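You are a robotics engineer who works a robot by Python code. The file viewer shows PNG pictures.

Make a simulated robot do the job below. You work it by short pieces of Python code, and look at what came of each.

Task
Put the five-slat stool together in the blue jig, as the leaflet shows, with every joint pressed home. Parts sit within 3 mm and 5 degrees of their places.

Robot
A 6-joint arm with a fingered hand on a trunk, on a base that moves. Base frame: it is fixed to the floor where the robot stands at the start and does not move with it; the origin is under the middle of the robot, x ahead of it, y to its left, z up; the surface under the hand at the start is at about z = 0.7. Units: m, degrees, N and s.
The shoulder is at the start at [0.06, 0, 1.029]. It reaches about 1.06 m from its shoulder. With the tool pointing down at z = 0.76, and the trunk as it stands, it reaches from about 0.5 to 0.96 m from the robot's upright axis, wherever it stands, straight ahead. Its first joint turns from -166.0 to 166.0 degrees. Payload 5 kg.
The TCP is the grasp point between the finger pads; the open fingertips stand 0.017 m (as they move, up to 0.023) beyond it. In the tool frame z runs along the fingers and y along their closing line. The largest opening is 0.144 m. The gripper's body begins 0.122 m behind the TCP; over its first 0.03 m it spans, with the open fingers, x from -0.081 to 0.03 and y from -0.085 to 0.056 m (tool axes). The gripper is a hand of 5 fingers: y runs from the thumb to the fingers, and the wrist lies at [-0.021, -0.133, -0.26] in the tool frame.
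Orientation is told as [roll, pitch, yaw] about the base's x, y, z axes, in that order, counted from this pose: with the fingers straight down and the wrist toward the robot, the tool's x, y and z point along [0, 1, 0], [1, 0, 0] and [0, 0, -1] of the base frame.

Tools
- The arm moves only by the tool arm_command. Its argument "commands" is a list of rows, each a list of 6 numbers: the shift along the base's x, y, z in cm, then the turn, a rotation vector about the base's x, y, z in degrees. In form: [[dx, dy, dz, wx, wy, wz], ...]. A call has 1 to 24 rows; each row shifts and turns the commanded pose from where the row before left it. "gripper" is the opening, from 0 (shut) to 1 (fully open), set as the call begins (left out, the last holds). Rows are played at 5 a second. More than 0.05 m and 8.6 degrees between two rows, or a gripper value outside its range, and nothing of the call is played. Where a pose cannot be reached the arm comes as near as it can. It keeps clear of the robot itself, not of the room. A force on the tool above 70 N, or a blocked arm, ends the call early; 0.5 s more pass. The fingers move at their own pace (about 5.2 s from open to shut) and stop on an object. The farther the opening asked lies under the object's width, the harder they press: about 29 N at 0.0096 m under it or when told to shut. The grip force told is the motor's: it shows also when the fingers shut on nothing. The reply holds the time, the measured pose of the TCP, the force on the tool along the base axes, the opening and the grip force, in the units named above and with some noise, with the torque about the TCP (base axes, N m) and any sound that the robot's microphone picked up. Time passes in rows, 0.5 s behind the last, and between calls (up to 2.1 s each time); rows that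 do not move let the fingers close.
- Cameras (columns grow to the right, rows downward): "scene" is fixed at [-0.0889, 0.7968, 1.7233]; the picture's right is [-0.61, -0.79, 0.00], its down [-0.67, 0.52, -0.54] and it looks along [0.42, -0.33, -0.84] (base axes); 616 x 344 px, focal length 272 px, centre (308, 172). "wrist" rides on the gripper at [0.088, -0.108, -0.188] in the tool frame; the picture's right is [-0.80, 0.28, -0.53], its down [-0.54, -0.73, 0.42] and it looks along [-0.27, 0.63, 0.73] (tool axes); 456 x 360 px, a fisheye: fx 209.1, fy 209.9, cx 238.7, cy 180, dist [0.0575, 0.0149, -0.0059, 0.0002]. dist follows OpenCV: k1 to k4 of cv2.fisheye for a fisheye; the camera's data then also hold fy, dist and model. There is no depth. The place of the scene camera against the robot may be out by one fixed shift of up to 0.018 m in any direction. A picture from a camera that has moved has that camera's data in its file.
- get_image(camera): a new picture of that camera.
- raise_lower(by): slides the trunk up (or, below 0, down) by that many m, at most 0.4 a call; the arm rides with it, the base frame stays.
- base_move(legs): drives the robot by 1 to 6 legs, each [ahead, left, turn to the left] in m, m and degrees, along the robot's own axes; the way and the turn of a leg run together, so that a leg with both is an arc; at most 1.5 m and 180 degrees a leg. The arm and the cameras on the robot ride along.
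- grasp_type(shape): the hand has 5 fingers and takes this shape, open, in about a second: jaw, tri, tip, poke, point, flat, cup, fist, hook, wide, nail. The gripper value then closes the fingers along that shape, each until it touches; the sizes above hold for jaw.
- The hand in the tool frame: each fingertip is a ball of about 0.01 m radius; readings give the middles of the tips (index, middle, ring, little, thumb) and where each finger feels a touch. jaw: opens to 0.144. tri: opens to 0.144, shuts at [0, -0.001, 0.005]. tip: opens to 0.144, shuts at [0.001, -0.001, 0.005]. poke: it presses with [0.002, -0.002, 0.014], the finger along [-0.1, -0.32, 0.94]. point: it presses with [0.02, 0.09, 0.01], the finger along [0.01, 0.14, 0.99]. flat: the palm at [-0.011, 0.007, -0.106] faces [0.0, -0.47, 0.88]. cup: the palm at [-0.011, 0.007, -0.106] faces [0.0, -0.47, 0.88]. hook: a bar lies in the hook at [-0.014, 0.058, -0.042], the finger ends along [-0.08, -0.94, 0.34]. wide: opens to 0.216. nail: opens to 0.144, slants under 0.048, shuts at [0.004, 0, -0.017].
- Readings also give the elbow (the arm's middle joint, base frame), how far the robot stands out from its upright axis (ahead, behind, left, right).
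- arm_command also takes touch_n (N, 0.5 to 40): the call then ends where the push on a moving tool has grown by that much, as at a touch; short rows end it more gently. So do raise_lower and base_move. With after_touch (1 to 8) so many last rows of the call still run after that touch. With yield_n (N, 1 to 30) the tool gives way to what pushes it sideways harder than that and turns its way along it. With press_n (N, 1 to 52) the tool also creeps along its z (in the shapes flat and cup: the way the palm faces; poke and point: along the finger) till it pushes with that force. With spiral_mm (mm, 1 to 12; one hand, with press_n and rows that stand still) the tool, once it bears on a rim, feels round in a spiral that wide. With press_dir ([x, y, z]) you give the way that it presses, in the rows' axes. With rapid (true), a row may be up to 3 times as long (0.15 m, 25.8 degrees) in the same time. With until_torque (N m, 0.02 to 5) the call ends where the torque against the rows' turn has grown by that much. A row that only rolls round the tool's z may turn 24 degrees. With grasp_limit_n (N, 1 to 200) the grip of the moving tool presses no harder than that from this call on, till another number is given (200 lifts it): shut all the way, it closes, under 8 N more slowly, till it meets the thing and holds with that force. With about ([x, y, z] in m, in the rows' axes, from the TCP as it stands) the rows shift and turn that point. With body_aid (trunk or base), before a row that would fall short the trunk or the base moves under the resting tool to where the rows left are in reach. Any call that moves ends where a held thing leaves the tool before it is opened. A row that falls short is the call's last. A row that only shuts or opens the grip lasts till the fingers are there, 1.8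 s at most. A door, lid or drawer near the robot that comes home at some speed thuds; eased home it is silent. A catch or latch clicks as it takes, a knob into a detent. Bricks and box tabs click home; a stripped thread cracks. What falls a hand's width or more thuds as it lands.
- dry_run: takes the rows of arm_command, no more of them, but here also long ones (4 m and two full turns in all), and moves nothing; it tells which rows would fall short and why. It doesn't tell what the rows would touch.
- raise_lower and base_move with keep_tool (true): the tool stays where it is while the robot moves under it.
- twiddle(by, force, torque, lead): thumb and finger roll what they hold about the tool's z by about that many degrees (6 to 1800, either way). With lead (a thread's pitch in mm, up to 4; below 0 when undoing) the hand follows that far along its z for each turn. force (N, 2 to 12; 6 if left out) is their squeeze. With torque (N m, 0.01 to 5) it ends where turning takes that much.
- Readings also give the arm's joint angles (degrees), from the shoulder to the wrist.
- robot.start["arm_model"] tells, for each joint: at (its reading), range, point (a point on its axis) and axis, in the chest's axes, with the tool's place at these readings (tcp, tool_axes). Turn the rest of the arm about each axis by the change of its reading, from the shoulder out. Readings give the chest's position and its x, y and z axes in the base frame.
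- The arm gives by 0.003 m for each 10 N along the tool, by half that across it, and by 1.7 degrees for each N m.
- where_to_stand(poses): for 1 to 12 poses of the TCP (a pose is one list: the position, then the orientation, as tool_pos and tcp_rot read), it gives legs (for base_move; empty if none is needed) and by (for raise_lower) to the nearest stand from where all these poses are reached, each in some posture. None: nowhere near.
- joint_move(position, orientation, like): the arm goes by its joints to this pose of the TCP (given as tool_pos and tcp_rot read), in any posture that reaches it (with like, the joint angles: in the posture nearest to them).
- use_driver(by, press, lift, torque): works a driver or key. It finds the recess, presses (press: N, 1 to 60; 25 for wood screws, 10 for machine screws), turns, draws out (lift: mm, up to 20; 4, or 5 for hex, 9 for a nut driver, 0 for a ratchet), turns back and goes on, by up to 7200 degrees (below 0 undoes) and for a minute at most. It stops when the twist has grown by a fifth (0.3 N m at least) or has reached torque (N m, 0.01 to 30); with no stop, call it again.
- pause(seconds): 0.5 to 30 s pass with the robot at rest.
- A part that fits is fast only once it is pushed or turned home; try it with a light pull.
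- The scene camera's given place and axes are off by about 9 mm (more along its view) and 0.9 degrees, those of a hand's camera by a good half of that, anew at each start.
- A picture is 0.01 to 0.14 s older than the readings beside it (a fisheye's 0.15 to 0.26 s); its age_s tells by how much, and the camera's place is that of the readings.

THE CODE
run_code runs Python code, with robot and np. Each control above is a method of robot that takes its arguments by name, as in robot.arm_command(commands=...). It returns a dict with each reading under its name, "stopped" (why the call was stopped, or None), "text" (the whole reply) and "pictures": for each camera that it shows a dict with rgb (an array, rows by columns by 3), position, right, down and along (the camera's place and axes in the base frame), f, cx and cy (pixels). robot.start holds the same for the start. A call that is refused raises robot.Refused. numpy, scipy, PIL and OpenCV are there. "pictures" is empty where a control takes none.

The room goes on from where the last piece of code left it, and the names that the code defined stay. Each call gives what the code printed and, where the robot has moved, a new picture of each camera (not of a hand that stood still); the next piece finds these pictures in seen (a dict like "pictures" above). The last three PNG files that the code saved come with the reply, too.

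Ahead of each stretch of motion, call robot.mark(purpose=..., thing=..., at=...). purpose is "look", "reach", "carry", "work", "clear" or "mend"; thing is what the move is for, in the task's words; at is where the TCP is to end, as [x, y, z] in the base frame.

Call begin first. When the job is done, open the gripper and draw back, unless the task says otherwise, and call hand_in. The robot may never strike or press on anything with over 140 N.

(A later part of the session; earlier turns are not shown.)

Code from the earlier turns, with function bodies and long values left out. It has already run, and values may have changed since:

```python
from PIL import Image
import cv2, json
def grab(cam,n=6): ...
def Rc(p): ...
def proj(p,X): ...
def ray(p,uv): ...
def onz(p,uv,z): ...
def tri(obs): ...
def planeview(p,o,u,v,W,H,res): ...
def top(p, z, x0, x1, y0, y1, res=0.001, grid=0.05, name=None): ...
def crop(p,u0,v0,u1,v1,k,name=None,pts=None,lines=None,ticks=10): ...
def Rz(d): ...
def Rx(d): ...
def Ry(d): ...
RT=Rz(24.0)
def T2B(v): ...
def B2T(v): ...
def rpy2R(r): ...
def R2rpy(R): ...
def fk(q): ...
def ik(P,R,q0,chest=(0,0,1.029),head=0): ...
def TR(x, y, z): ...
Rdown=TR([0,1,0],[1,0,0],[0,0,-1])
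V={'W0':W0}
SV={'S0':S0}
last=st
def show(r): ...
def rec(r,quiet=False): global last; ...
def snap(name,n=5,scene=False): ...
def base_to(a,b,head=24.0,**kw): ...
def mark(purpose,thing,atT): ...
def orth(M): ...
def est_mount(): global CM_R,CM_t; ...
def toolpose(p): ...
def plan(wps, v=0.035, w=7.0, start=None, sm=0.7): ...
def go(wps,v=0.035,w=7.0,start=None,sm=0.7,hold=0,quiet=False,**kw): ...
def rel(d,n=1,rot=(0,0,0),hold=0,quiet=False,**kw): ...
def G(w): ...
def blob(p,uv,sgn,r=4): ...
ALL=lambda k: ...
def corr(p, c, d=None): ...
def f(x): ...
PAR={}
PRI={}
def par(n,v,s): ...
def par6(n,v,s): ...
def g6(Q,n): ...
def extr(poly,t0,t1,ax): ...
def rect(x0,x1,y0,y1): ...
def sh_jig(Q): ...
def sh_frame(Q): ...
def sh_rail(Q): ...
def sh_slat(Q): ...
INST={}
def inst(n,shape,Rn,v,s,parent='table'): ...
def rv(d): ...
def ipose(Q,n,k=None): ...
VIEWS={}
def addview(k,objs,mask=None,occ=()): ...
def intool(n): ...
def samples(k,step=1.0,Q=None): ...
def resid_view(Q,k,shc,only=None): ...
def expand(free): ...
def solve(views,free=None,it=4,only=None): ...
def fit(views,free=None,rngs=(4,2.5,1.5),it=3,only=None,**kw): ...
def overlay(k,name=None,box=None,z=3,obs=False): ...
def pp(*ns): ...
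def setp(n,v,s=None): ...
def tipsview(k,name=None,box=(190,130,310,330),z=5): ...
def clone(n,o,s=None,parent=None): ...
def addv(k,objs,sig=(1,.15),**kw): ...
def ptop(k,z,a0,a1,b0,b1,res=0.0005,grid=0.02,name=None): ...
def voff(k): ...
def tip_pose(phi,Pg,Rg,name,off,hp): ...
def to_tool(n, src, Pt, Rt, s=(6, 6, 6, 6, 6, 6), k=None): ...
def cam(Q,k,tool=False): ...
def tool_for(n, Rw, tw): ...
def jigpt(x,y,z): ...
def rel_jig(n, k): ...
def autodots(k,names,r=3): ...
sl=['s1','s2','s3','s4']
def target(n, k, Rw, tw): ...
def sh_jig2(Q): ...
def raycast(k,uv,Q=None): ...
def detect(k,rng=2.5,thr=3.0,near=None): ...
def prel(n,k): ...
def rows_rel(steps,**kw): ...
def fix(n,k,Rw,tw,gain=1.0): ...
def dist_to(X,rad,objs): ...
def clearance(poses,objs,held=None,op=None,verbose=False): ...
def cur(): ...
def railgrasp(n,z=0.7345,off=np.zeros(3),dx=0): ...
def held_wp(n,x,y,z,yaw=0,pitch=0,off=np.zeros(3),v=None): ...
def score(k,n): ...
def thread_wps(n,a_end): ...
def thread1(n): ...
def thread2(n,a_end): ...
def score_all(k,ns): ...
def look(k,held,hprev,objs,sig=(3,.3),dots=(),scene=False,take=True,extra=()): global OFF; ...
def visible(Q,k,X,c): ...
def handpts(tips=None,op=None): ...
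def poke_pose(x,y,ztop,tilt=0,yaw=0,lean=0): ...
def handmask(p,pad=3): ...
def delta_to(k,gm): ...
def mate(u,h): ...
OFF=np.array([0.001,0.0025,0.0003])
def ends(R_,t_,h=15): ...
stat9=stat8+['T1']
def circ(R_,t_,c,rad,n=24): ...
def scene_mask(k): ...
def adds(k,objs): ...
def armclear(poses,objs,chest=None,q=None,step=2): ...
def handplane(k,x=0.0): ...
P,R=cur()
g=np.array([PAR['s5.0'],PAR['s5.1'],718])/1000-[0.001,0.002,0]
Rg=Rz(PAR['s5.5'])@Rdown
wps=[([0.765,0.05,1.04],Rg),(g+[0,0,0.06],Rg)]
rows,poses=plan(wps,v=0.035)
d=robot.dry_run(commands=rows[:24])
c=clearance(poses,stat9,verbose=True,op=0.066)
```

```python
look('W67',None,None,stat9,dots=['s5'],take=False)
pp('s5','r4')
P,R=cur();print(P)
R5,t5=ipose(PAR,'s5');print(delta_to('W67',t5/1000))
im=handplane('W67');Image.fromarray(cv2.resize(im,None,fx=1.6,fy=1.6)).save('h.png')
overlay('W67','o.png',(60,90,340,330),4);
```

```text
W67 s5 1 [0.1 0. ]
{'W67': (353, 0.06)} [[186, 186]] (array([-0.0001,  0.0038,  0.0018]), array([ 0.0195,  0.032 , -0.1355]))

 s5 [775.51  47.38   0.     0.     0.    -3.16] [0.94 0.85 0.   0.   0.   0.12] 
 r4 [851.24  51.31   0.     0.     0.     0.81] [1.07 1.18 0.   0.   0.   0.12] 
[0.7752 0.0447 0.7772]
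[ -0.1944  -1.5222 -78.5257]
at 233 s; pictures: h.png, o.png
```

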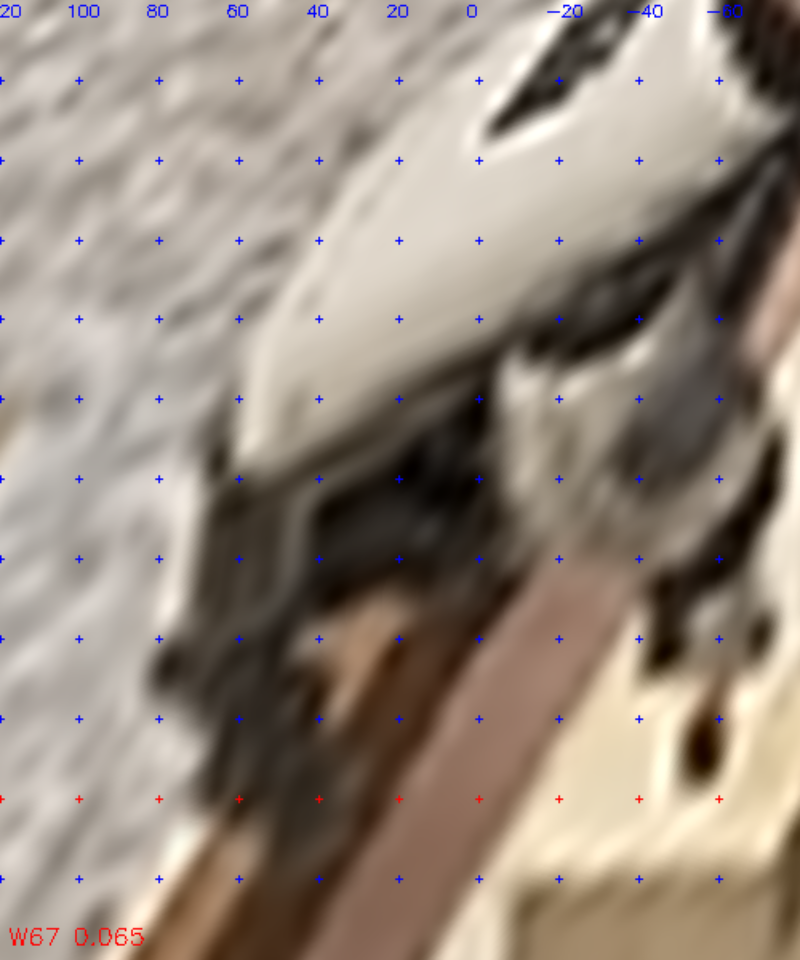

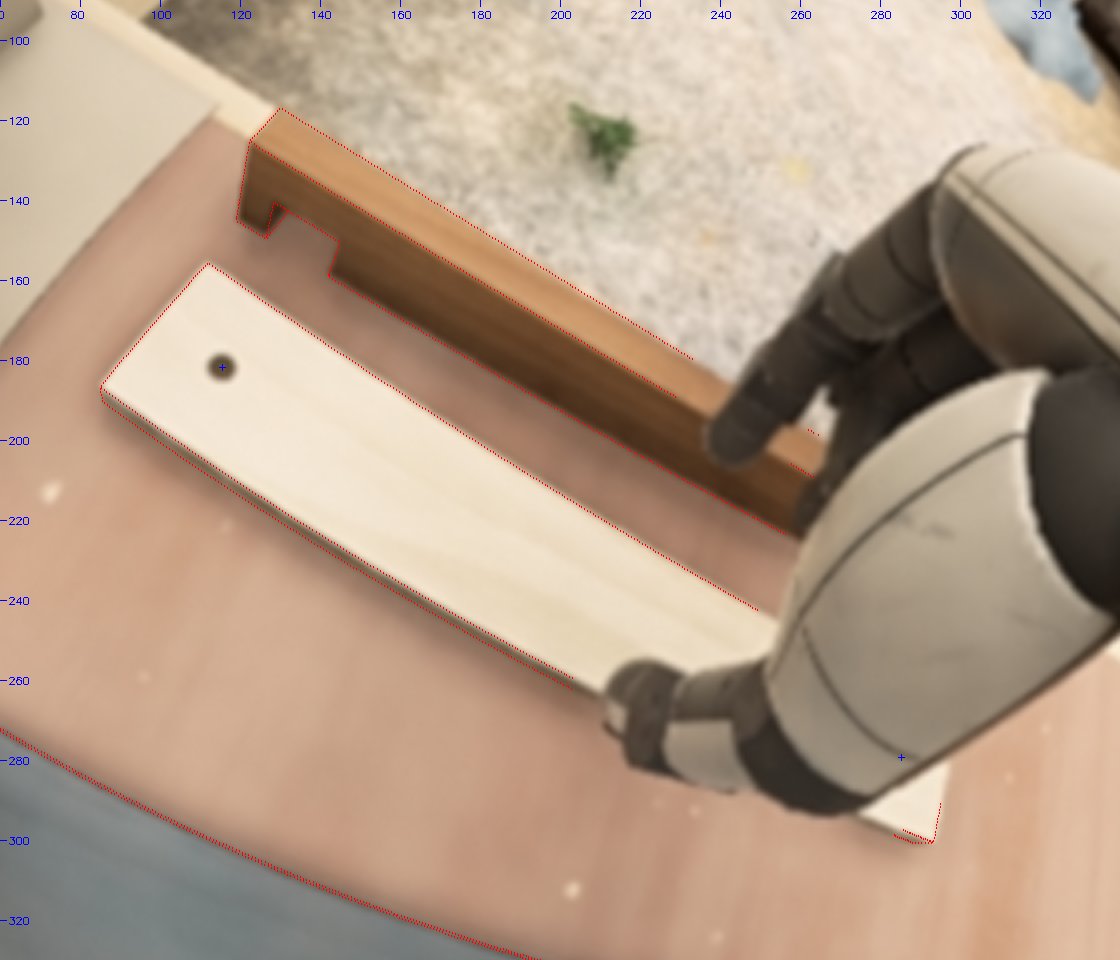

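```python
P,R=cur()
mark('reach','far slat',P+[-0.0145,-0.001,-0.061])
r=rows_rel([(-2,-0.7,-15),(-1.5,-0.5,-15),(-0.5,-0.2,-10),(-0.2,0,-8),(-0.3,0,-7.5),(-4,0.2,-1),(-4,0.2,-1.5),(-2,0.1,-2),(0,0,-2),(0,0,-1.5)],touch_n=3.5)
print(cur()[0]);print(r['text'])
look('W68',None,None,stat9,dots=[],extra=())
overlay('W68','o.png',(20,50,400,340),3);
```

```text
t 236.5 stop: stopped in row 10: the force on the tool changed by as much as was asked; the commanded pose now lies on the row's line, as far along as the tool got | posT [0.7614 0.0432 0.7172] rot [0.0, -0.2, 21.1] | F_T [ 0.3 -0.3 -0.4] M_T [-0.01  0.04 -0.05] | open 0.0668 grip 0.1
    touch: [[0.0003, 0.0343, 0.0061], -, -, -, -]
    joints allow a turn about the tool's z of: [0.0, 0.0]
    stopped in row 10: the force on the tool changed by as much as was asked; the commanded pose now lies on the row's line, as far along as the tool got
[0.7614 0.0437 0.7178]
clock: 236.5
tool_pos: [0.678, 0.3491, 0.7172]
tcp_rot: [0.0, -0.2, 21.1]
contact_force: [0.4, -0.1, -0.4]
torque: [-0.02, 0.03, -0.05]
opening: 0.0668
finger_force: 0.1
shape: tip
fingertips: [[-0.0001, 0.043, 0.005], [-0.0128, -0.0049, -0.0672], [-0.0357, -0.0101, -0.079], [-0.0517, -0.0111, -0.0887], [-0.001, -0.0435, 0.0039]]
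touch: [[0.0003, 0.0343, 0.0061], -, -, -, -]
joint angles: [3.4, 47.8, 0.0, 86.6, -2.6, 9.5, -2.2]
elbow: [0.2589, 0.1684, 1.2371]
joints allow a turn about the tool's z of: [0.0, 0.0]
trunk travel left (down, up): [-0.438, 0.152]
robot x, y, heading: [-0.0614, 0.037, 24.4]
stands out: [0.881, 0.319, 0.319, 0.319]
chest position: [-0.0634, 0.0375, 1.0282]
chest axes: [[0.9099, 0.4149, -0.0017], [-0.4149, 0.9099, -0.0003], [0.0014, 0.001, 1.0]]
stopped in row 10: the force on the tool changed by as much as was asked; the commanded pose now lies on the row's line, as far along as the tool got
{'W68': (318, 0.09)} [[170, 169]] (array([ 0.0012,  0.0032, -0.0006]), array([ 0.0603, -0.1221, -0.0642]))
at 237 s; pictures: scene, wrist, o.png
```

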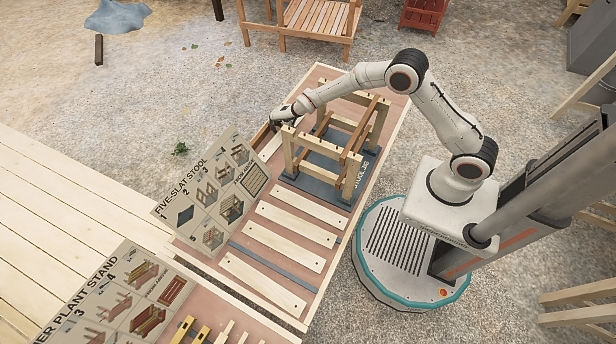

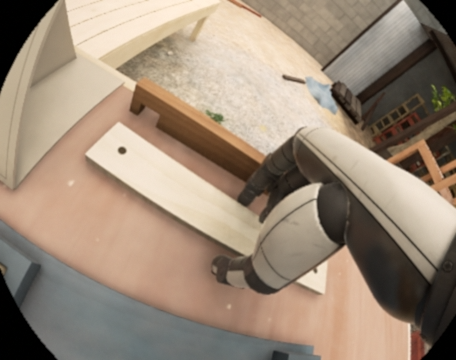

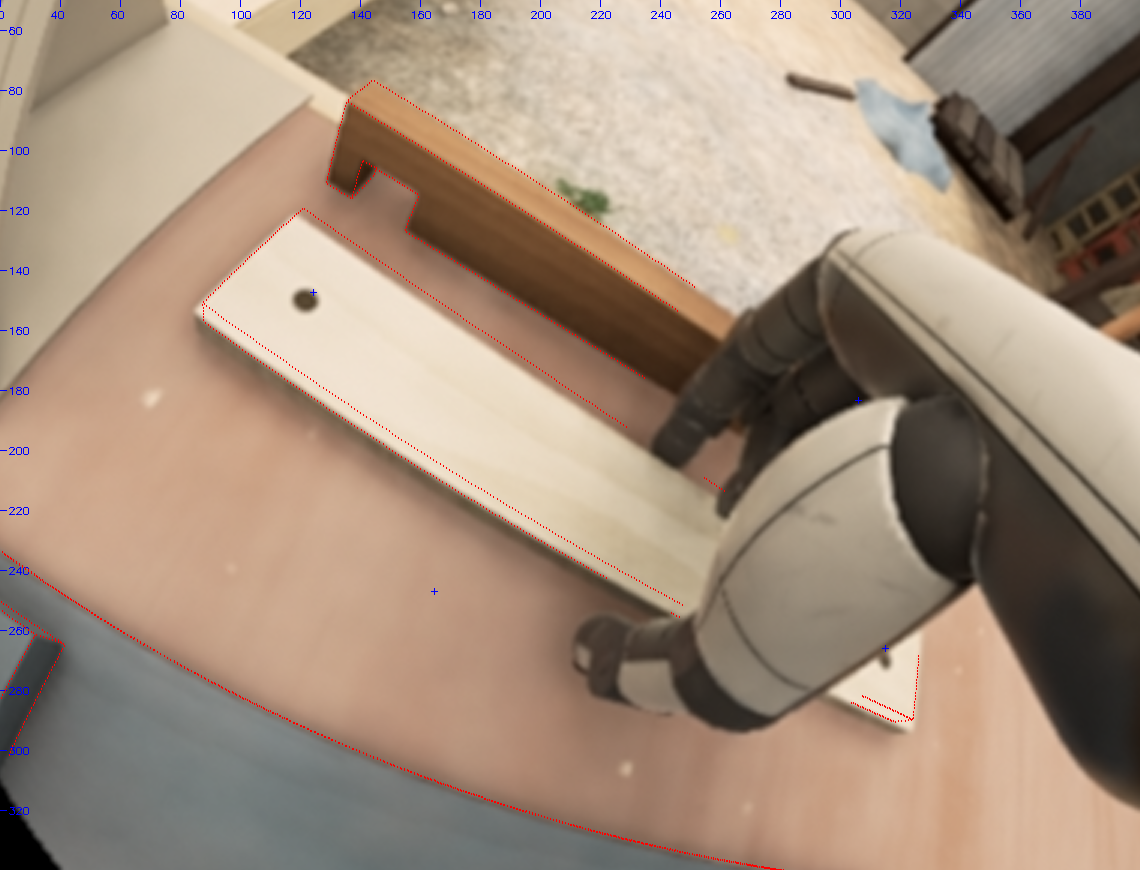

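```python
mark('reach','far slat',cur()[0])
r=rel([0,0,0],1,gripper=0,hold=2,press_n=3,press_dir=[0,0,-1],grasp_limit_n=18)
print(last['fingertips'],last.get('touch'))
mark('carry','far slat',cur()[0]+[0.003,0,0.022])
r=rows_rel([(0,0,4),(1,0,8),(2,0,10)])
print(last['fingertips'],last.get('touch'))
snap('W69',scene=True)
Image.fromarray(crop(V['W69'],20,50,400,340,3,ticks=20)).save('w.png')
```

```text
t 239.5 stop: None | posT [0.7609 0.043  0.7173] rot [0.0, -0.1, 21.2] | F_T [-0.1  0.3  5.1] M_T [0.03 0.11 0.05] | open 0.0523 grip 18.3
    mean force: [0.18, -0.5, 3.67]
    touch: [[0.0004, 0.0351, 0.0062], -, -, -, [-0.0006, -0.0229, 0.0066]]
    joints allow a turn about the tool's z of: [0.0, 0.0]
[[-0.0001, 0.0411, 0.0052], [-0.0113, -0.0046, -0.0821], [-0.0354, -0.0074, -0.0919], [-0.0523, -0.0078, -0.0991], [-0.0003, -0.0302, 0.0036]] [[0.0004, 0.0351, 0.0062], None, None, None, [-0.0006, -0.0229, 0.0066]]
t 241.2 stop: None | posT [0.7624 0.0445 0.7368] rot [-0.1, -0.1, 21.2] | F_T [ 0.  -0.9 -1.6] M_T [-0.01  0.03 -0.06] | open 0.0513 grip 18.0
    touch: [[0.0005, 0.0338, 0.006], -, -, -, [-0.0003, -0.0224, 0.0062]]
    joints allow a turn about the tool's z of: [0.0, 0.0]
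[[-0.0001, 0.0411, 0.0052], [-0.0118, -0.0036, -0.0831], [-0.0365, -0.0067, -0.0935], [-0.053, -0.0068, -0.1], [-0.0003, -0.0302, 0.0036]] [[0.0005, 0.0338, 0.006], None, None, None, [-0.0003, -0.0224, 0.0062]]
at 241 s; pictures: scene, wrist, w.png
```

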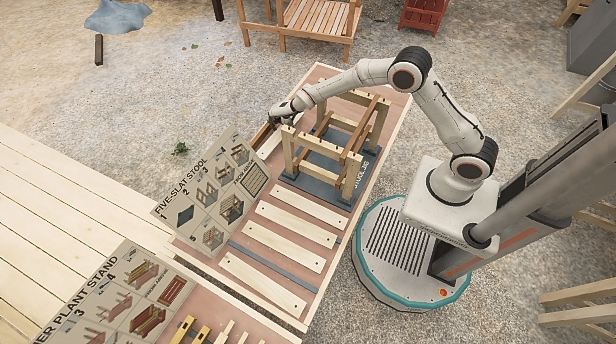

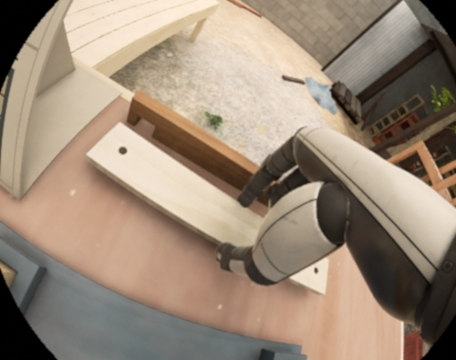

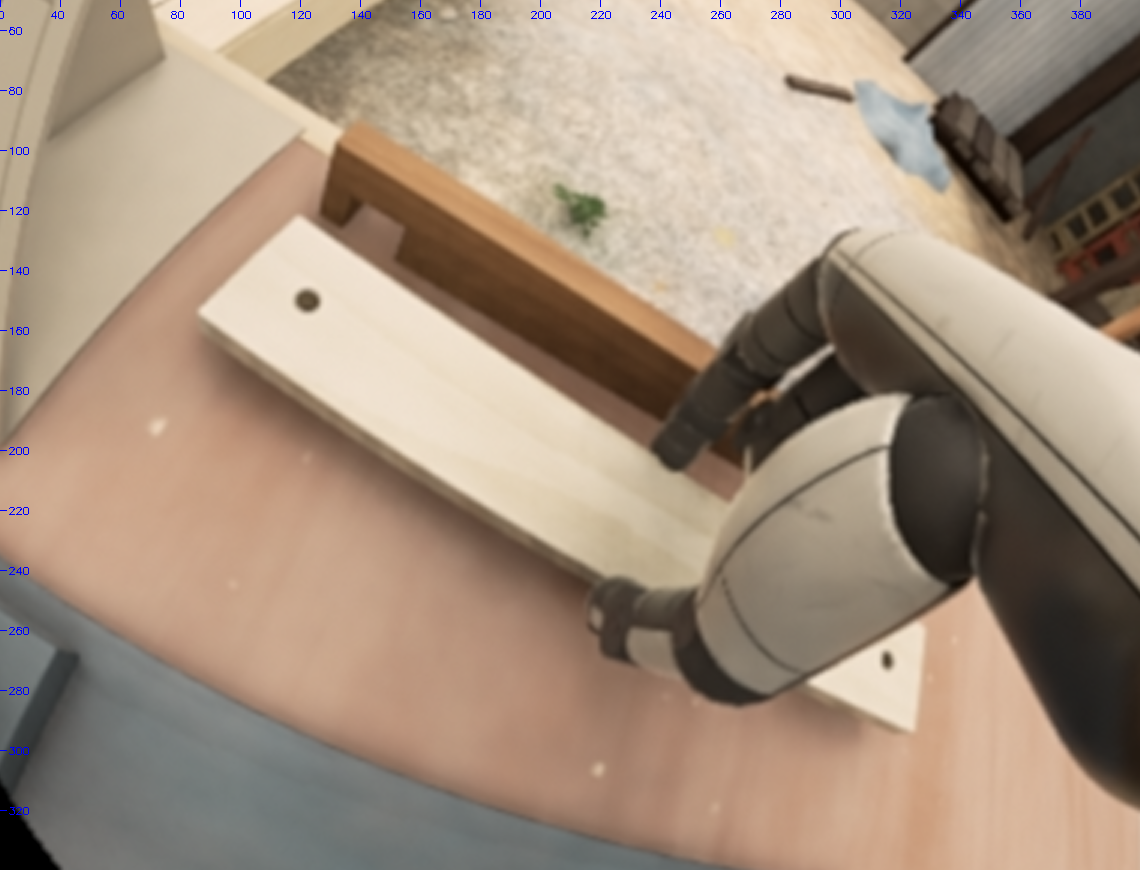

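```python
stat8=['jig','FL','FR','L1','L2','r4','T1']
P,R=cur()
inst('s5h0',sh_slat,np.round((RT.T@Rdown).T),[0.5,5.7,17,0,0,0],[6,6,6,6,6,6],'tool')
print(INST['s5h0'][1])
look('W69','s5h1','s5h0',stat8,dots=['s5h1'],take=False)
overlay('W69','o.png',(20,50,400,340),3)
Rs=Rz(-8)@Rdown
wps=[((0.78,0.04,0.79),R),((0.84,-0.04,0.835),Rz(-5)@Rdown),((0.84,-0.2,0.835),Rz(-12)@Rdown),((0.76,-0.33,0.82),Rz(-12)@Rdown),((0.70,-0.35,0.76),Rz(-12)@Rdown),((0.70,-0.35,0.725),Rz(-12)@Rdown)]
rows,poses=plan(wps)
clearance(poses,stat8,held='s5h1',verbose=True)
for o in armclear(poses,stat8): print(o)
print(robot.dry_run(commands=rows)['text'])
```

```text
[[ 0.  1.  0.]
 [ 1.  0.  0.]
 [ 0.  0. -1.]]
W69 s5h1 1 [ 1.4 -0.1]
{'W69': (460, 0.05)} [[129, 129], [119, 119, 119]] (array([ 0.0019,  0.0039, -0.0002]), array([-0.0949,  0.0718,  0.0127]))
   in hand [ 0.13  7.93 17.01 -0.3  -0.59  0.85]
s5h1 W69 in jig: [289.52 -29.19  19.43] [-0.73 -0.21 -3.92]
hand clearance (21.4, 'r4', 0) at row 1.7 pt [-0.     0.041  0.005  0.01 ]
held clearance (17.9, 'r4', 97) at row 2.3
[23.6, 23.2, 21.8, 29.9, 29.1, 36.8, 48.3, 53.9, 57.9, 69.1, 85.0, 85.2, 78.5, 79.4, 90.3, 106.2, 117.4, 125.1, 130.4, 132.1, 132.3] [29.6, 27.0, 19.5, 26.8, 42.9, 56.4, 66.5, 70.0, 70.3, 70.3, 70.1, 68.9, 66.2, 63.0, 60.4, 65.8, 71.6, 81.6, 92.1, 86.8, 86.6]
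((33.1, 'FR'), 0, [3, 46, 0, 86, -3, 12, -3])
((31.0, 'FR'), 0, [3, 45, 0, 84, -4, 17, -5])
((30.6, 'FR'), 0, [6, 46, 0, 74, -4, 26, -11])
((45.4, 'FR'), 0, [10, 51, 0, 62, -4, 34, -16])
((50.5, 'FR'), 0, [14, 55, 0, 56, -3, 38, -20])
((69.3, 'FR'), 0, [19, 58, 0, 49, -3, 42, -23])
((83.4, 'FR'), 0, [24, 59, 0, 49, 1, 42, -30])
((94.1, 'FR'), 0, [29, 58, 0, 52, 6, 42, -38])
((106.8, 'FR'), 0, [33, 56, 0, 58, 13, 39, -47])
((106.3, 'T1'), 0, [36, 56, 0, 66, 24, 32, -57])
((94.4, 'T1'), 0, [37, 58, 0, 67, 28, 29, -60])
((94.4, 'T1'), 0, [37, 58, 0, 67, 28, 29, -60])
every row is in reach
fingertips at the last pose, as now bent (base frame): [[0.822, -0.026, 0.721], [0.781, -0.047, 0.809], [0.783, -0.071, 0.819], [0.786, -0.088, 0.826], [0.753, -0.041, 0.722]]
at 241 s; pictures: scene, wrist, o.png
```

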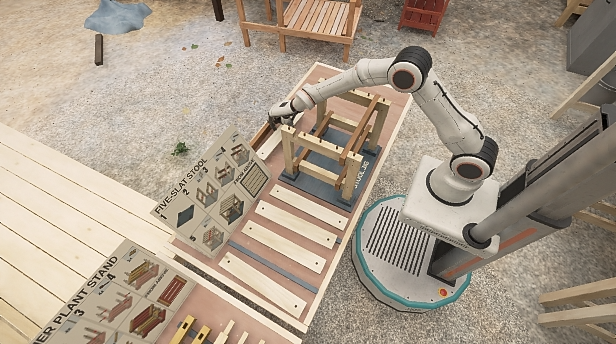

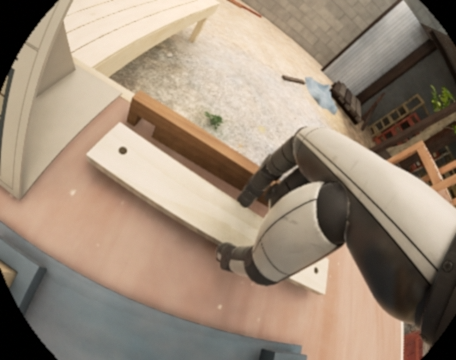

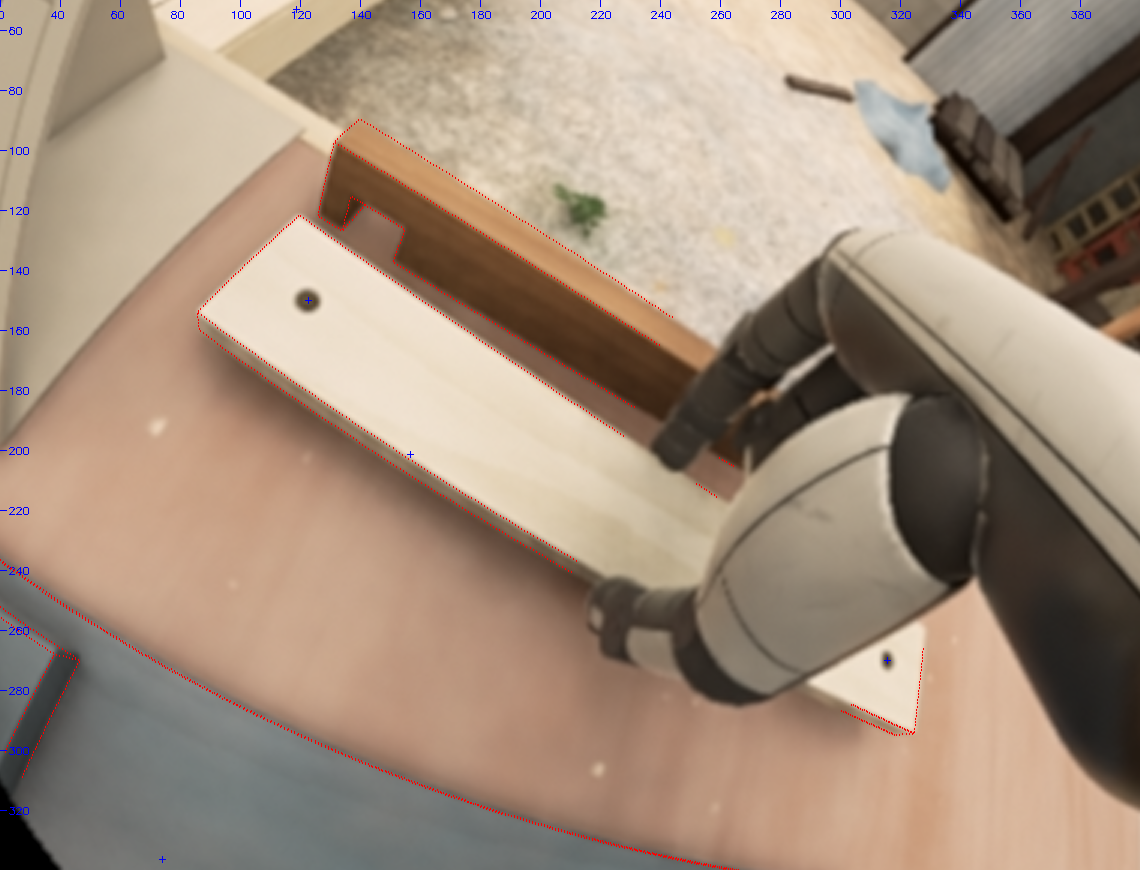

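```python
P,R=cur()
Rs=Rz(-12)@Rdown
wps=[((0.778,0.042,0.795),R),((0.835,-0.04,0.835),Rz(-5)@Rdown),((0.835,-0.2,0.835),Rs),((0.765,-0.305,0.81),Rs),((0.72,-0.32,0.755),Rs),((0.72,-0.32,0.727),Rs,0.018)]
rows,poses=plan(wps,v=0.03)
clearance(poses,stat8,held='s5h1');print(min(o[0] for o in armclear(poses,stat8,step=1)),len(rows))
mark('carry','far slat',(0.72,-0.32,0.7175))
r=go(wps,v=0.03)
if not r['stopped']:
    r=rows_rel([(0,0,-4),(0,0,-3),(0,0,-2),(0,0,-1.5),(0,0,-1.5),(0,0,-1.5)],touch_n=2.5)
snap('W70',scene=True)
```

```text
hand clearance (23.2, 'r4', 0) at row 1.7 pt [-0.     0.041  0.005  0.01 ]
held clearance (20.8, 'r4', 97) at row 2.3
(32.7, 'FR') 22
t 246.7 stop: None | posT [ 0.7209 -0.3206  0.729 ] rot [0.1, 0.1, 11.7] | F_T [-0.8 -0.8 -1.8] M_T [-0.03 -0.01  0.02] | open 0.0517 grip 17.9
    touch: [[0.0002, 0.0342, 0.0049], -, -, -, [0.0003, -0.0223, 0.0056]]
    joints allow a turn about the tool's z of: [0.0, -40.0]
t 248.6 stop: stopped in row 6: the force on the tool changed by as much as was asked; the commanded pose now lies on the row's line, as far along as the tool got | posT [ 0.7198 -0.3197  0.7175] rot [0.1, 0.1, 11.7] | F_T [-1.   0.1 -0.2] M_T [0.04 0.01 0.01] | open 0.052 grip 17.7
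    touch: [[-0.0003, 0.0338, 0.0056], -, -, -, [0.0007, -0.0219, 0.0061]]
    joints allow a turn about the tool's z of: [0.0, -40.0]
    stopped in row 6: the force on the tool changed by as much as was asked; the commanded pose now lies on the row's line, as far along as the tool got
at 249 s; pictures: scene, wrist
```

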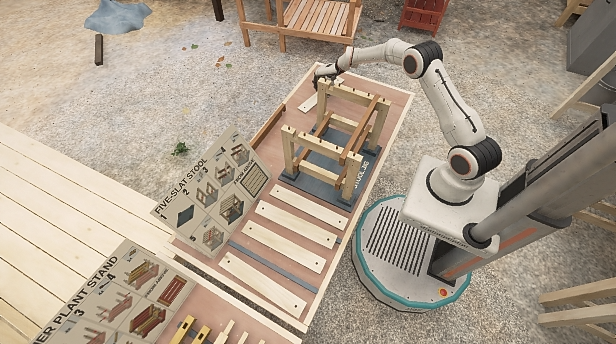

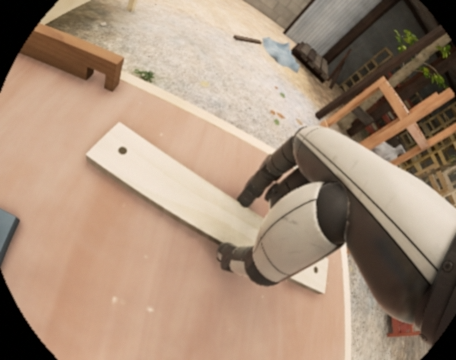

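```python
P,R=cur()
v=g6(PAR,'s5h1');Rt=RT.T@R;t5=(P+OFF)*1000+Rt@v[:3];R5=Rt@rv(v[3:])@INST['s5h1'][1]
y5=np.degrees(np.arctan2(R5[1,0],R5[0,0]));print(t5,y5)
clone('s5b','s5');setp('s5b.0',t5[0]);setp('s5b.1',t5[1]);setp('s5b.5',y5)
print([PRI['s5b.%d'%i] for i in range(6)])
g4,Rg4=railgrasp('r4',z=0.7365,off=OFF);print(g4)
w1=[(P+[0,0,0.03],R,0.02),((0.775,-0.28,0.80),Rz(-10)@Rdown)]
w2=[((0.84,-0.19,0.815),Rz(-6)@Rdown),(g4+[0,-0.03,0.07],Rg4),(g4+[0,0,0.045],Rg4)]
rows,poses=plan(w1+w2);clearance(poses,stat8);print(min(o[0] for o in armclear(poses,stat8,step=1)))
print(robot.dry_run(commands=plan(w1+w2+[(g4,Rg4)],v=0.05)[0])['text'])
mark('clear','far slat',w1[-1][0])
r=rel([0,0,0],1,gripper=G(0.076),grasp_limit_n=200)
r=go(w1)
mark('reach','last top rail',g4)
r=rec(robot.grasp_type(shape='jaw'))
r=go(w2,v=0.022,gripper=G(0.040))
look('W71',None,None,stat8,dots=[])
overlay('W71','o.png',(0,0,456,360),3);
print(delta_to('W71',railgrasp('r4',z=0.7365)[0]),last['fingertips'])
```

```text
[ 730.0214 -317.8216  701.1139] -13.096264692649278
[(730.0214305494599, 10.0), (-317.8215991343858, 10.0), (0.0, 0.001), (0.0, 0.001), (0.0, 0.001), (-13.096264692649278, 3.0)]
[0.8508 0.0558 0.7365]
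hand clearance (25.6, 'r4', 62) at row 17.0 pt [-0.    -0.03   0.004  0.013]
(30.3, 'FR')
every row is in reach
fingertips at the last pose, as now bent (base frame): [[0.792, 0.414, 0.731], [0.756, 0.384, 0.819], [0.764, 0.362, 0.829], [0.77, 0.346, 0.836], [0.727, 0.384, 0.732]]
t 250.1 stop: None | posT [ 0.7193 -0.3199  0.7172] rot [0.1, 0.0, 11.7] | F_T [ 0.1 -0.1  0.8] M_T [-0.03  0.01  0.02] | open 0.08 grip 0.0
    mean force: [0.07, 0.1, 0.19]
    joints allow a turn about the tool's z of: [0.0, -40.0]
t 251.9 stop: None | posT [ 0.7739 -0.2796  0.7995] rot [0.1, 0.5, 14.0] | F_T [ 0.  -0.4 -0.4] M_T [-0.01  0.03  0.06] | open 0.0768 grip 0.1
    joints allow a turn about the tool's z of: [10.0, -30.0]
t 252.8 stop: None | posT [ 0.7741 -0.2796  0.7991] rot [0.1, 0.3, 14.1] | F_T [ 0.5 -0.8  0.1] M_T [ 0.   -0.02  0.03] | open 0.1381 grip 0.1
t 257.7 stop: None | posT [0.8509 0.0554 0.7805] rot [-0.4, -0.2, 24.7] | F_T [-0.8 -0.3 -0.8] M_T [ 0.    0.01 -0.03] | open 0.0401 grip 0.1
    joints allow a turn about the tool's z of: [0.0, 0.0]
{'W71': (220, 0.05)} [[131, 131]] (array([0.0013, 0.0038, 0.0006]), array([-0.0147, -0.1199,  0.0523]))
[ -0.1494  -0.2762 -45.0821] [[0.008, 0.0304, 0.006], [-0.0161, 0.0292, 0.0049], [-0.0388, 0.0314, -0.0004], [-0.0603, 0.0329, -0.0168], [-0.0002, -0.0307, 0.0039]]
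at 258 s; pictures: scene, wrist, o.png
```

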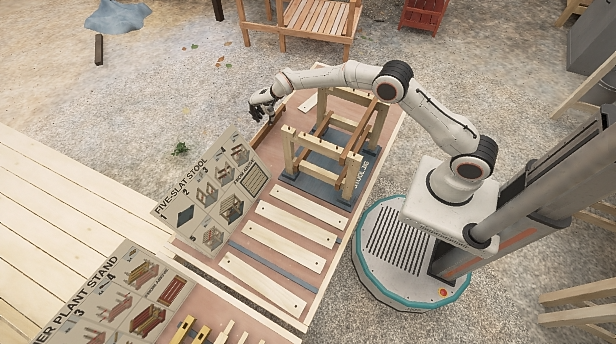

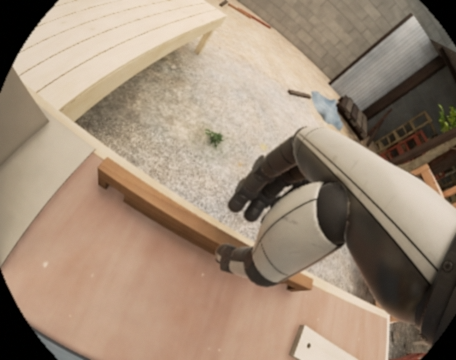

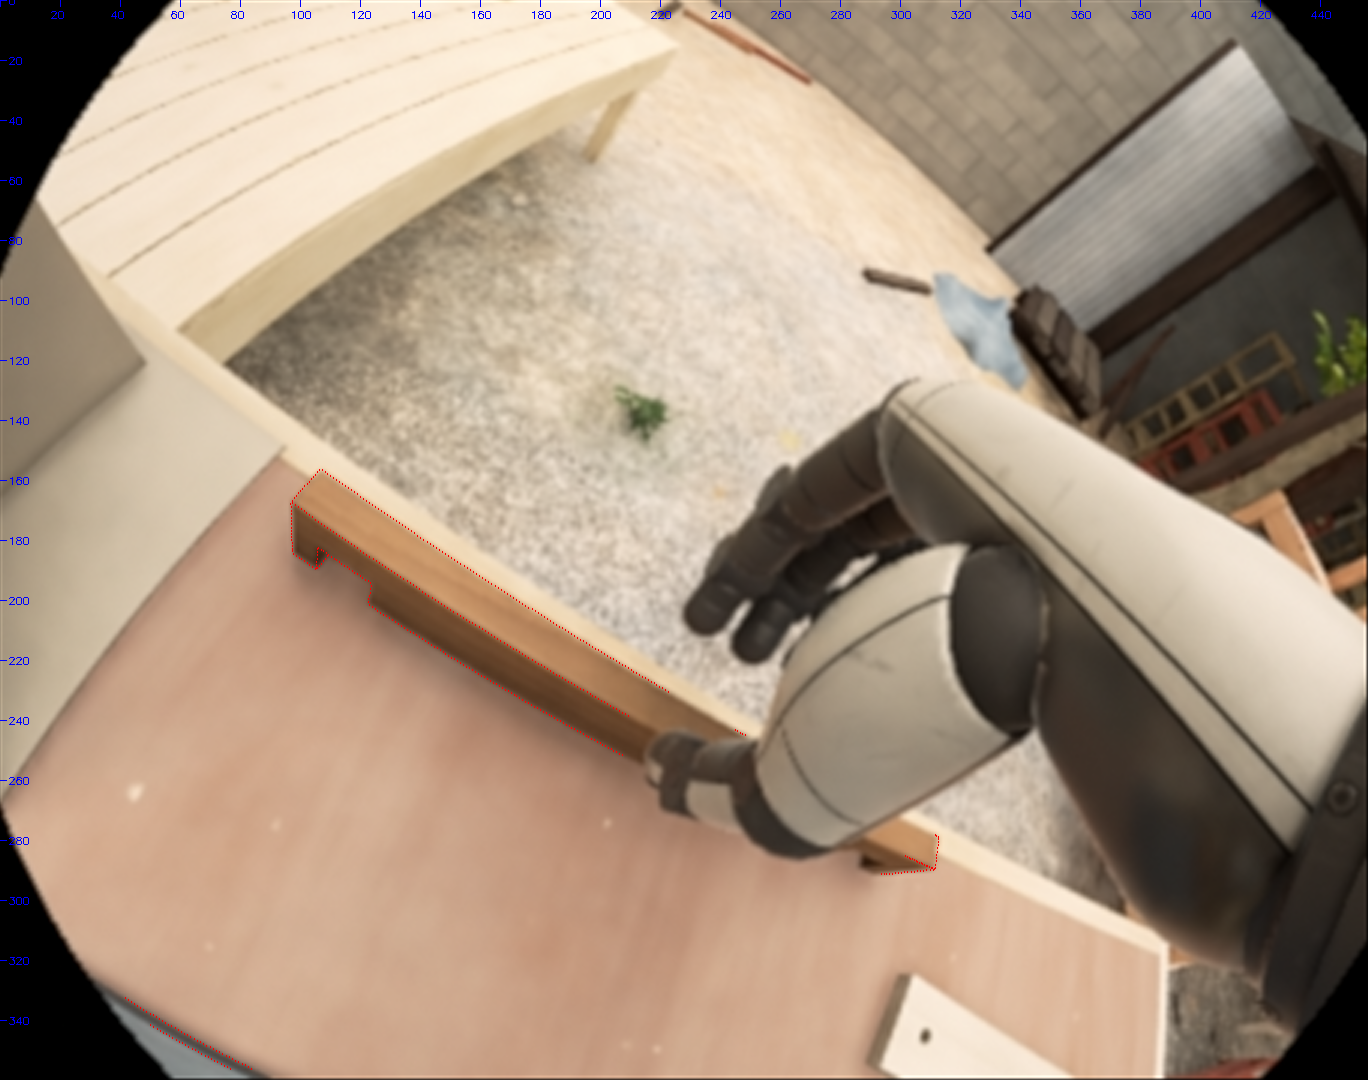

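```python
P,R=cur()
r=go([(P+[0,-0.0003,-0.0448],Rg4)],v=0.02,gripper=G(0.034))
r=rel([0,0,0],1,gripper=0,hold=1)
print(last['fingertips'],last.get('touch'))
look('W72','r4h0','r3h0',['jig','FL','FR','L1','L2','T1'])
overlay('W72','o.png',(0,0,456,360),3);
print(g6(PAR,'r3h0'),PAR['nu2'])
```

```text
t 259.1 stop: None | posT [0.8507 0.0545 0.7365] rot [0.0, 0.1, 24.7] | F_T [ 0.5 -0.9  0.7] M_T [-0.01  0.    0.  ] | open 0.032 grip 0.0
    joints allow a turn about the tool's z of: [0.0, 0.0]
t 260.8 stop: None | posT [0.8508 0.0545 0.7368] rot [0.1, 0.0, 24.7] | F_T [-0.2 -0.  -1.1] M_T [0.02 0.   0.05] | open 0.0128 grip 29.0
    mean force: [0.06, -0.2, 0.18]
    touch: [[0.0093, 0.0105, 0.0061], [-0.015, 0.0097, 0.0055], [-0.0373, 0.0069, -0.0008], -, [0.0009, -0.0088, 0.0042]]
    joints allow a turn about the tool's z of: [0.0, 0.0]
[[0.0093, 0.0178, 0.0055], [-0.0155, 0.0165, 0.0041], [-0.0396, 0.0145, 0.001], [-0.0601, 0.0155, -0.0167], [0.0012, -0.0169, 0.0046]] [[0.0093, 0.0105, 0.0061], [-0.015, 0.0097, 0.0055], [-0.0373, 0.0069, -0.0008], None, [0.0009, -0.0088, 0.0042]]
{'W72': (219, 0.03)} [[0, 0], [118, 118, 119]] (array([0.0013, 0.0037, 0.0004]), array([0., 0., 0.]))
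   in hand [-6.29  1.01 36.29  1.02  0.15  4.62]
r4h0 W72 in jig: [367.88 -23.55   0.  ] [ 0.3   0.98 -4.11]
[-10.4686  -2.9805  34.9445   1.1752   0.0661   4.698 ] 91.77877764574578
at 261 s; pictures: scene, wrist, o.png
```

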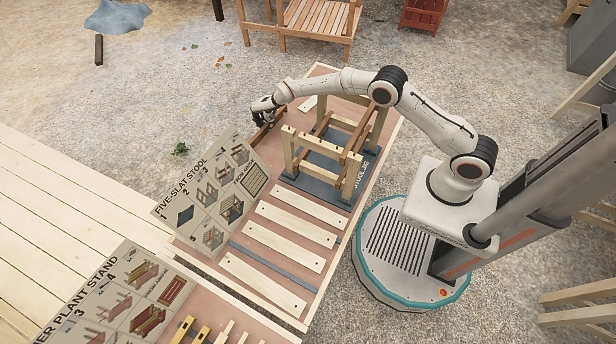

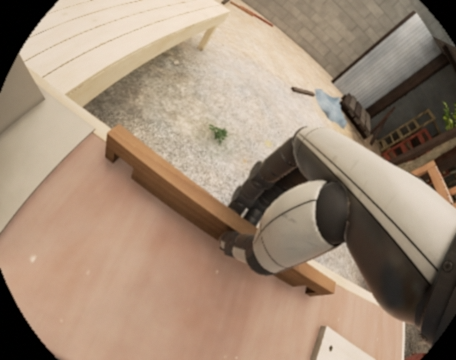

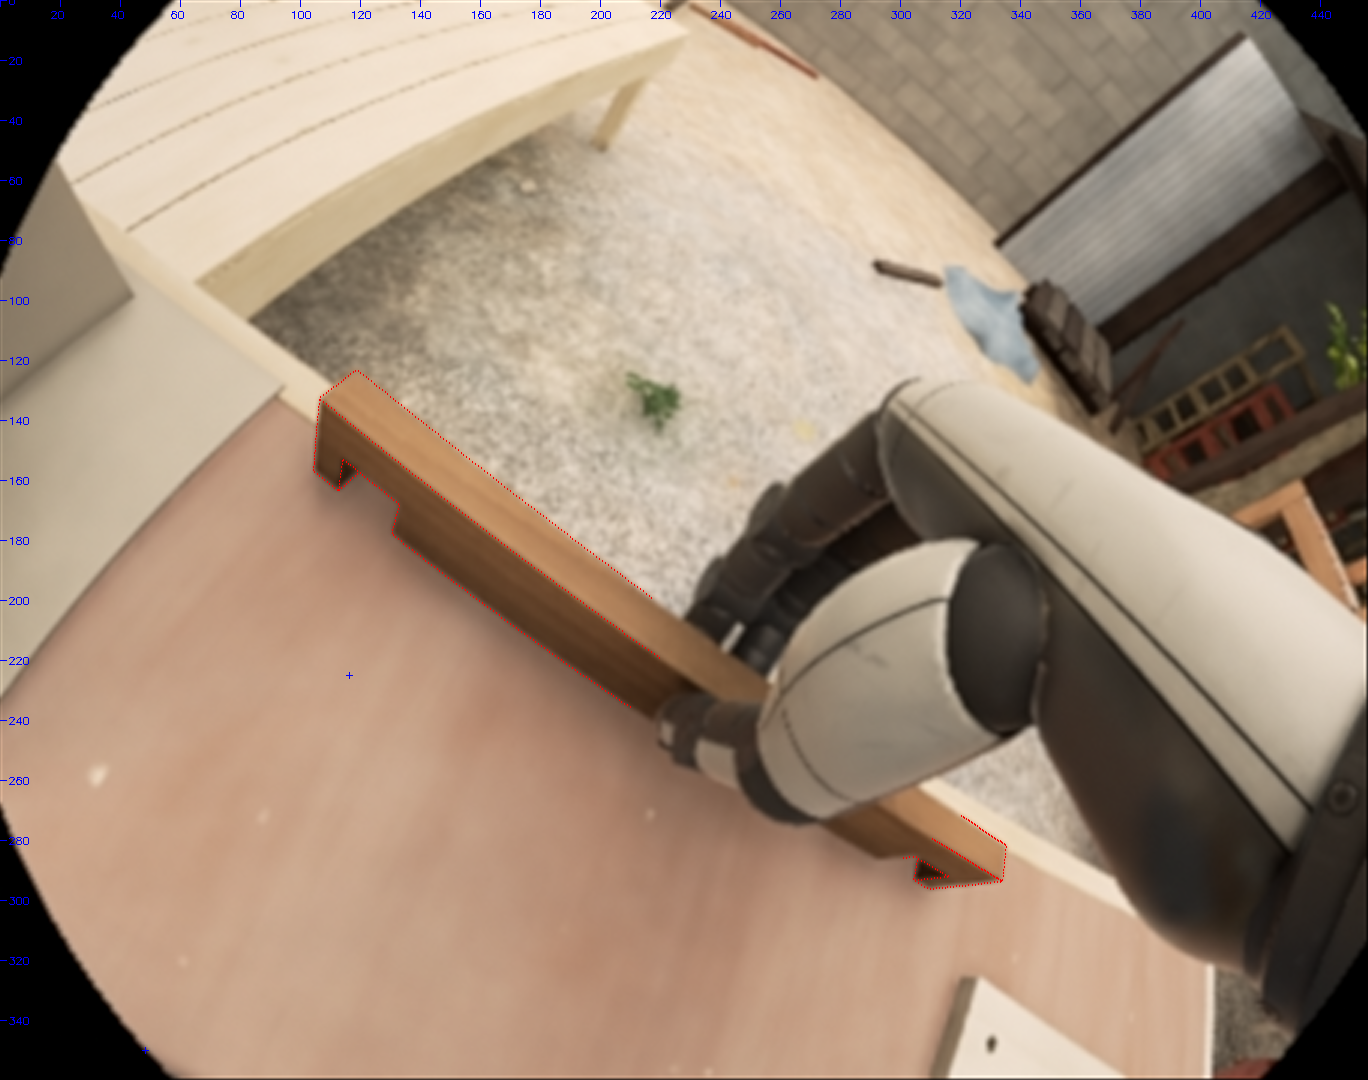

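```python
stat6=['jig','FL','FR','L1','L2','T1']
P,R=cur();nu=PAR['nu2']
wps=[(P+[0,0,0.05],R),(np.array([0.80,0.05,0.95]),R),held_wp('r4h0',215,-12,350,off=OFF),held_wp('r4h0',nu+8,0,352,off=OFF),held_wp('r4h0',nu,0,321,off=OFF,v=0.018)]
rows,poses=plan(wps)
c=clearance(poses,stat6,held='r4h0',verbose=True);ac=armclear(poses,stat6,step=1);print(min(o[0] for o in ac),ac[-1])
d=robot.dry_run(commands=rows)['text'];print(d)
if 'every row' in d and min(c)>8:
    mark('carry','last top rail',held_wp('r4h0',nu,0,266.2,off=OFF)[0])
    r=go(wps)
    Rh,th=look('W73','r4h1','r4h0',stat6,scene=True)
    overlay('W73','o.png',(0,0,456,360),3)
    Rw,tw=mate(nu,311);print(ends(Rh,th))
```

```text
hand clearance (67.9, 'FR', 123) at row 1.3 pt [-0.021 -0.133 -0.26   0.055]
held clearance (9.8, 'FL', 99) at row 19.0
[68.1, 68.1, 68.7, 73.9, 84.2, 90.4, 102.9, 116.4, 123.3, 130.6, 135.5, 128.3, 125.3, 121.0, 112.8, 109.6, 108.5, 100.9, 93.4, 90.8] [170.4, 170.4, 170.8, 173.1, 177.8, 174.9, 165.0, 154.2, 140.4, 122.8, 104.6, 85.9, 69.4, 54.3, 40.5, 39.8, 36.4, 25.0, 13.9, 9.8]
(42.4, 'FR') ((251.1, 'T1'), 0, [2, -4, 0, 109, -5, 43, -22])
every row is in reach
fingertips at the last pose, as now bent (base frame): [[0.503, 0.321, 1.052], [0.514, 0.299, 1.053], [0.524, 0.277, 1.057], [0.534, 0.259, 1.075], [0.477, 0.297, 1.054]]
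t 265.0 stop: None | posT [0.574  0.0781 1.0588] rot [-0.3, -0.9, 28.9] | F_T [ 0.5 -0.3 -0.8] M_T [-0.01  0.02 -0.05] | open 0.0123 grip 29.1
    touch: [[0.0092, 0.0108, 0.0038], [-0.0143, 0.0086, 0.0047], [-0.0379, 0.0059, 0.0007], -, [-0.0001, -0.0089, 0.0039]]
    joints allow a turn about the tool's z of: [140.0, -110.0]
{'W73': (996, 0.06)} [[431, 431], [111, 111, 111]] (array([0.0019, 0.0013, 0.001 ]), array([-0.0089, -0.2027,  0.0297]))
   in hand [-6.92  1.21 36.18  0.07 -0.73  5.66]
r4h1 W73 in jig: [ 92.25  -3.09 323.33] [-0.82 -1.02 -0.93]
   mate [  90.8 -147.1  322.2] [ 91.7 142.7 322.1]
[array([  89.6, -148. ,  340.4]), array([ 94.4, 142.3, 336.3])]
at 265 s; pictures: scene, wrist, o.png
```

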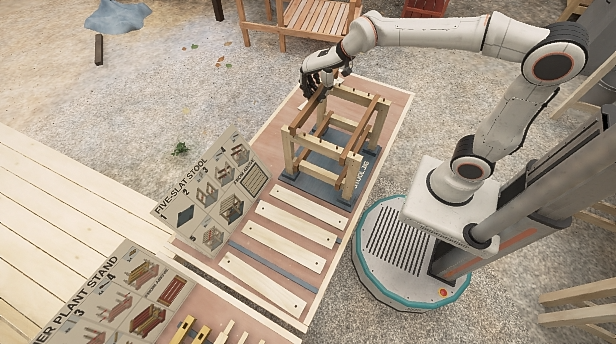

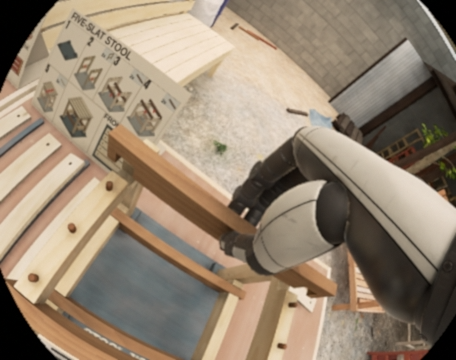

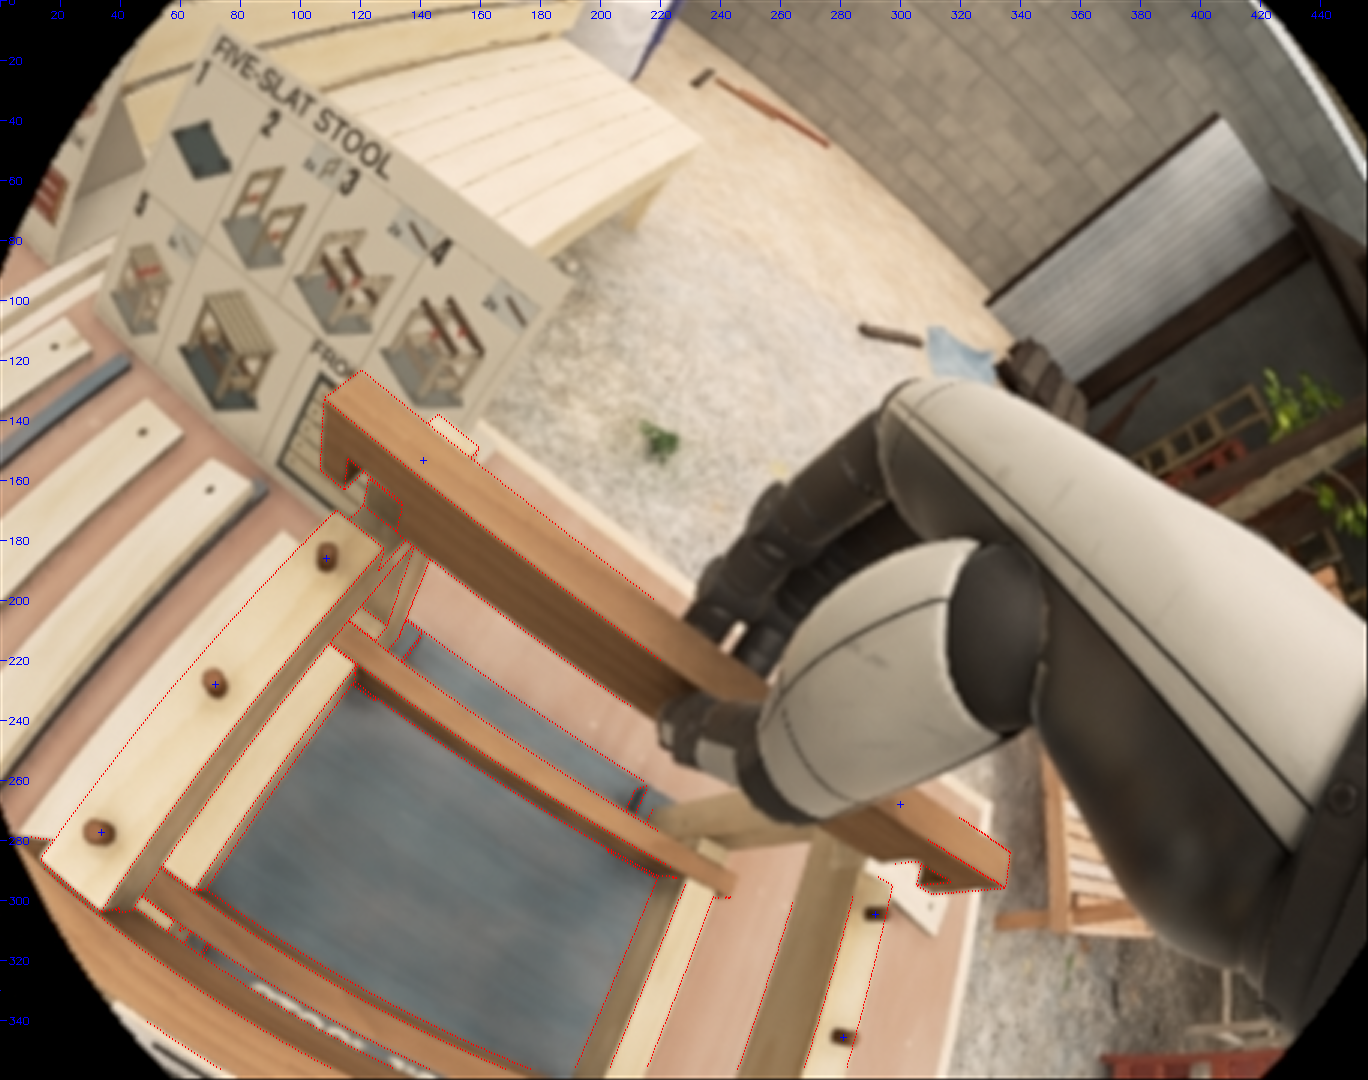

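```python
Rw,tw=mate(nu,290);f=fix('r4h1','W73',Rw,[tw[0],tw[1],315.5]);print(f)
r=rows_rel([f/2,f/2])
Rh,th=look('W74','r4h2','r4h1',stat6,scene=True)
print(ends(Rh,th));print(fix('r4h2','W74',Rw,[tw[0],tw[1],315.5]))
overlay('W74','o.png',(80,100,360,340),4);
```

```text
mate [  90.8 -147.   301.2] [ 91.7 142.8 301.1]
[-0.4662  0.4575 -7.693   0.8147  1.0182  0.7595]
t 265.6 stop: None | posT [0.573  0.0785 1.0519] rot [0.7, -0.3, 29.8] | F_T [-0.5  0.4 -1.1] M_T [0.03 0.01 0.04] | open 0.0121 grip 29.0
    touch: [[0.0091, 0.0117, 0.0047], [-0.0153, 0.0082, 0.0047], [-0.039, 0.0064, 0.0003], -, [-0.0002, -0.0083, 0.0045]]
    joints allow a turn about the tool's z of: [140.0, -110.0]
{'W74': (1032, 0.06)} [[452, 452], [109, 109, 109]] (array([0.0017, 0.0002, 0.0021]), array([-0.1704, -0.3183,  0.0114]))
   in hand [-6.64  1.38 36.54  0.14 -0.93  5.75]
r4h2 W74 in jig: [ 91.82  -1.77 316.69] [-0.4  -0.46 -0.25]
[array([  91.1, -146.9,  332.7]), array([ 92.3, 143.5, 330.7])]
[-0.2976 -0.573  -1.129   0.4017  0.4563  0.0743]
at 266 s; pictures: scene, wrist, o.png
```

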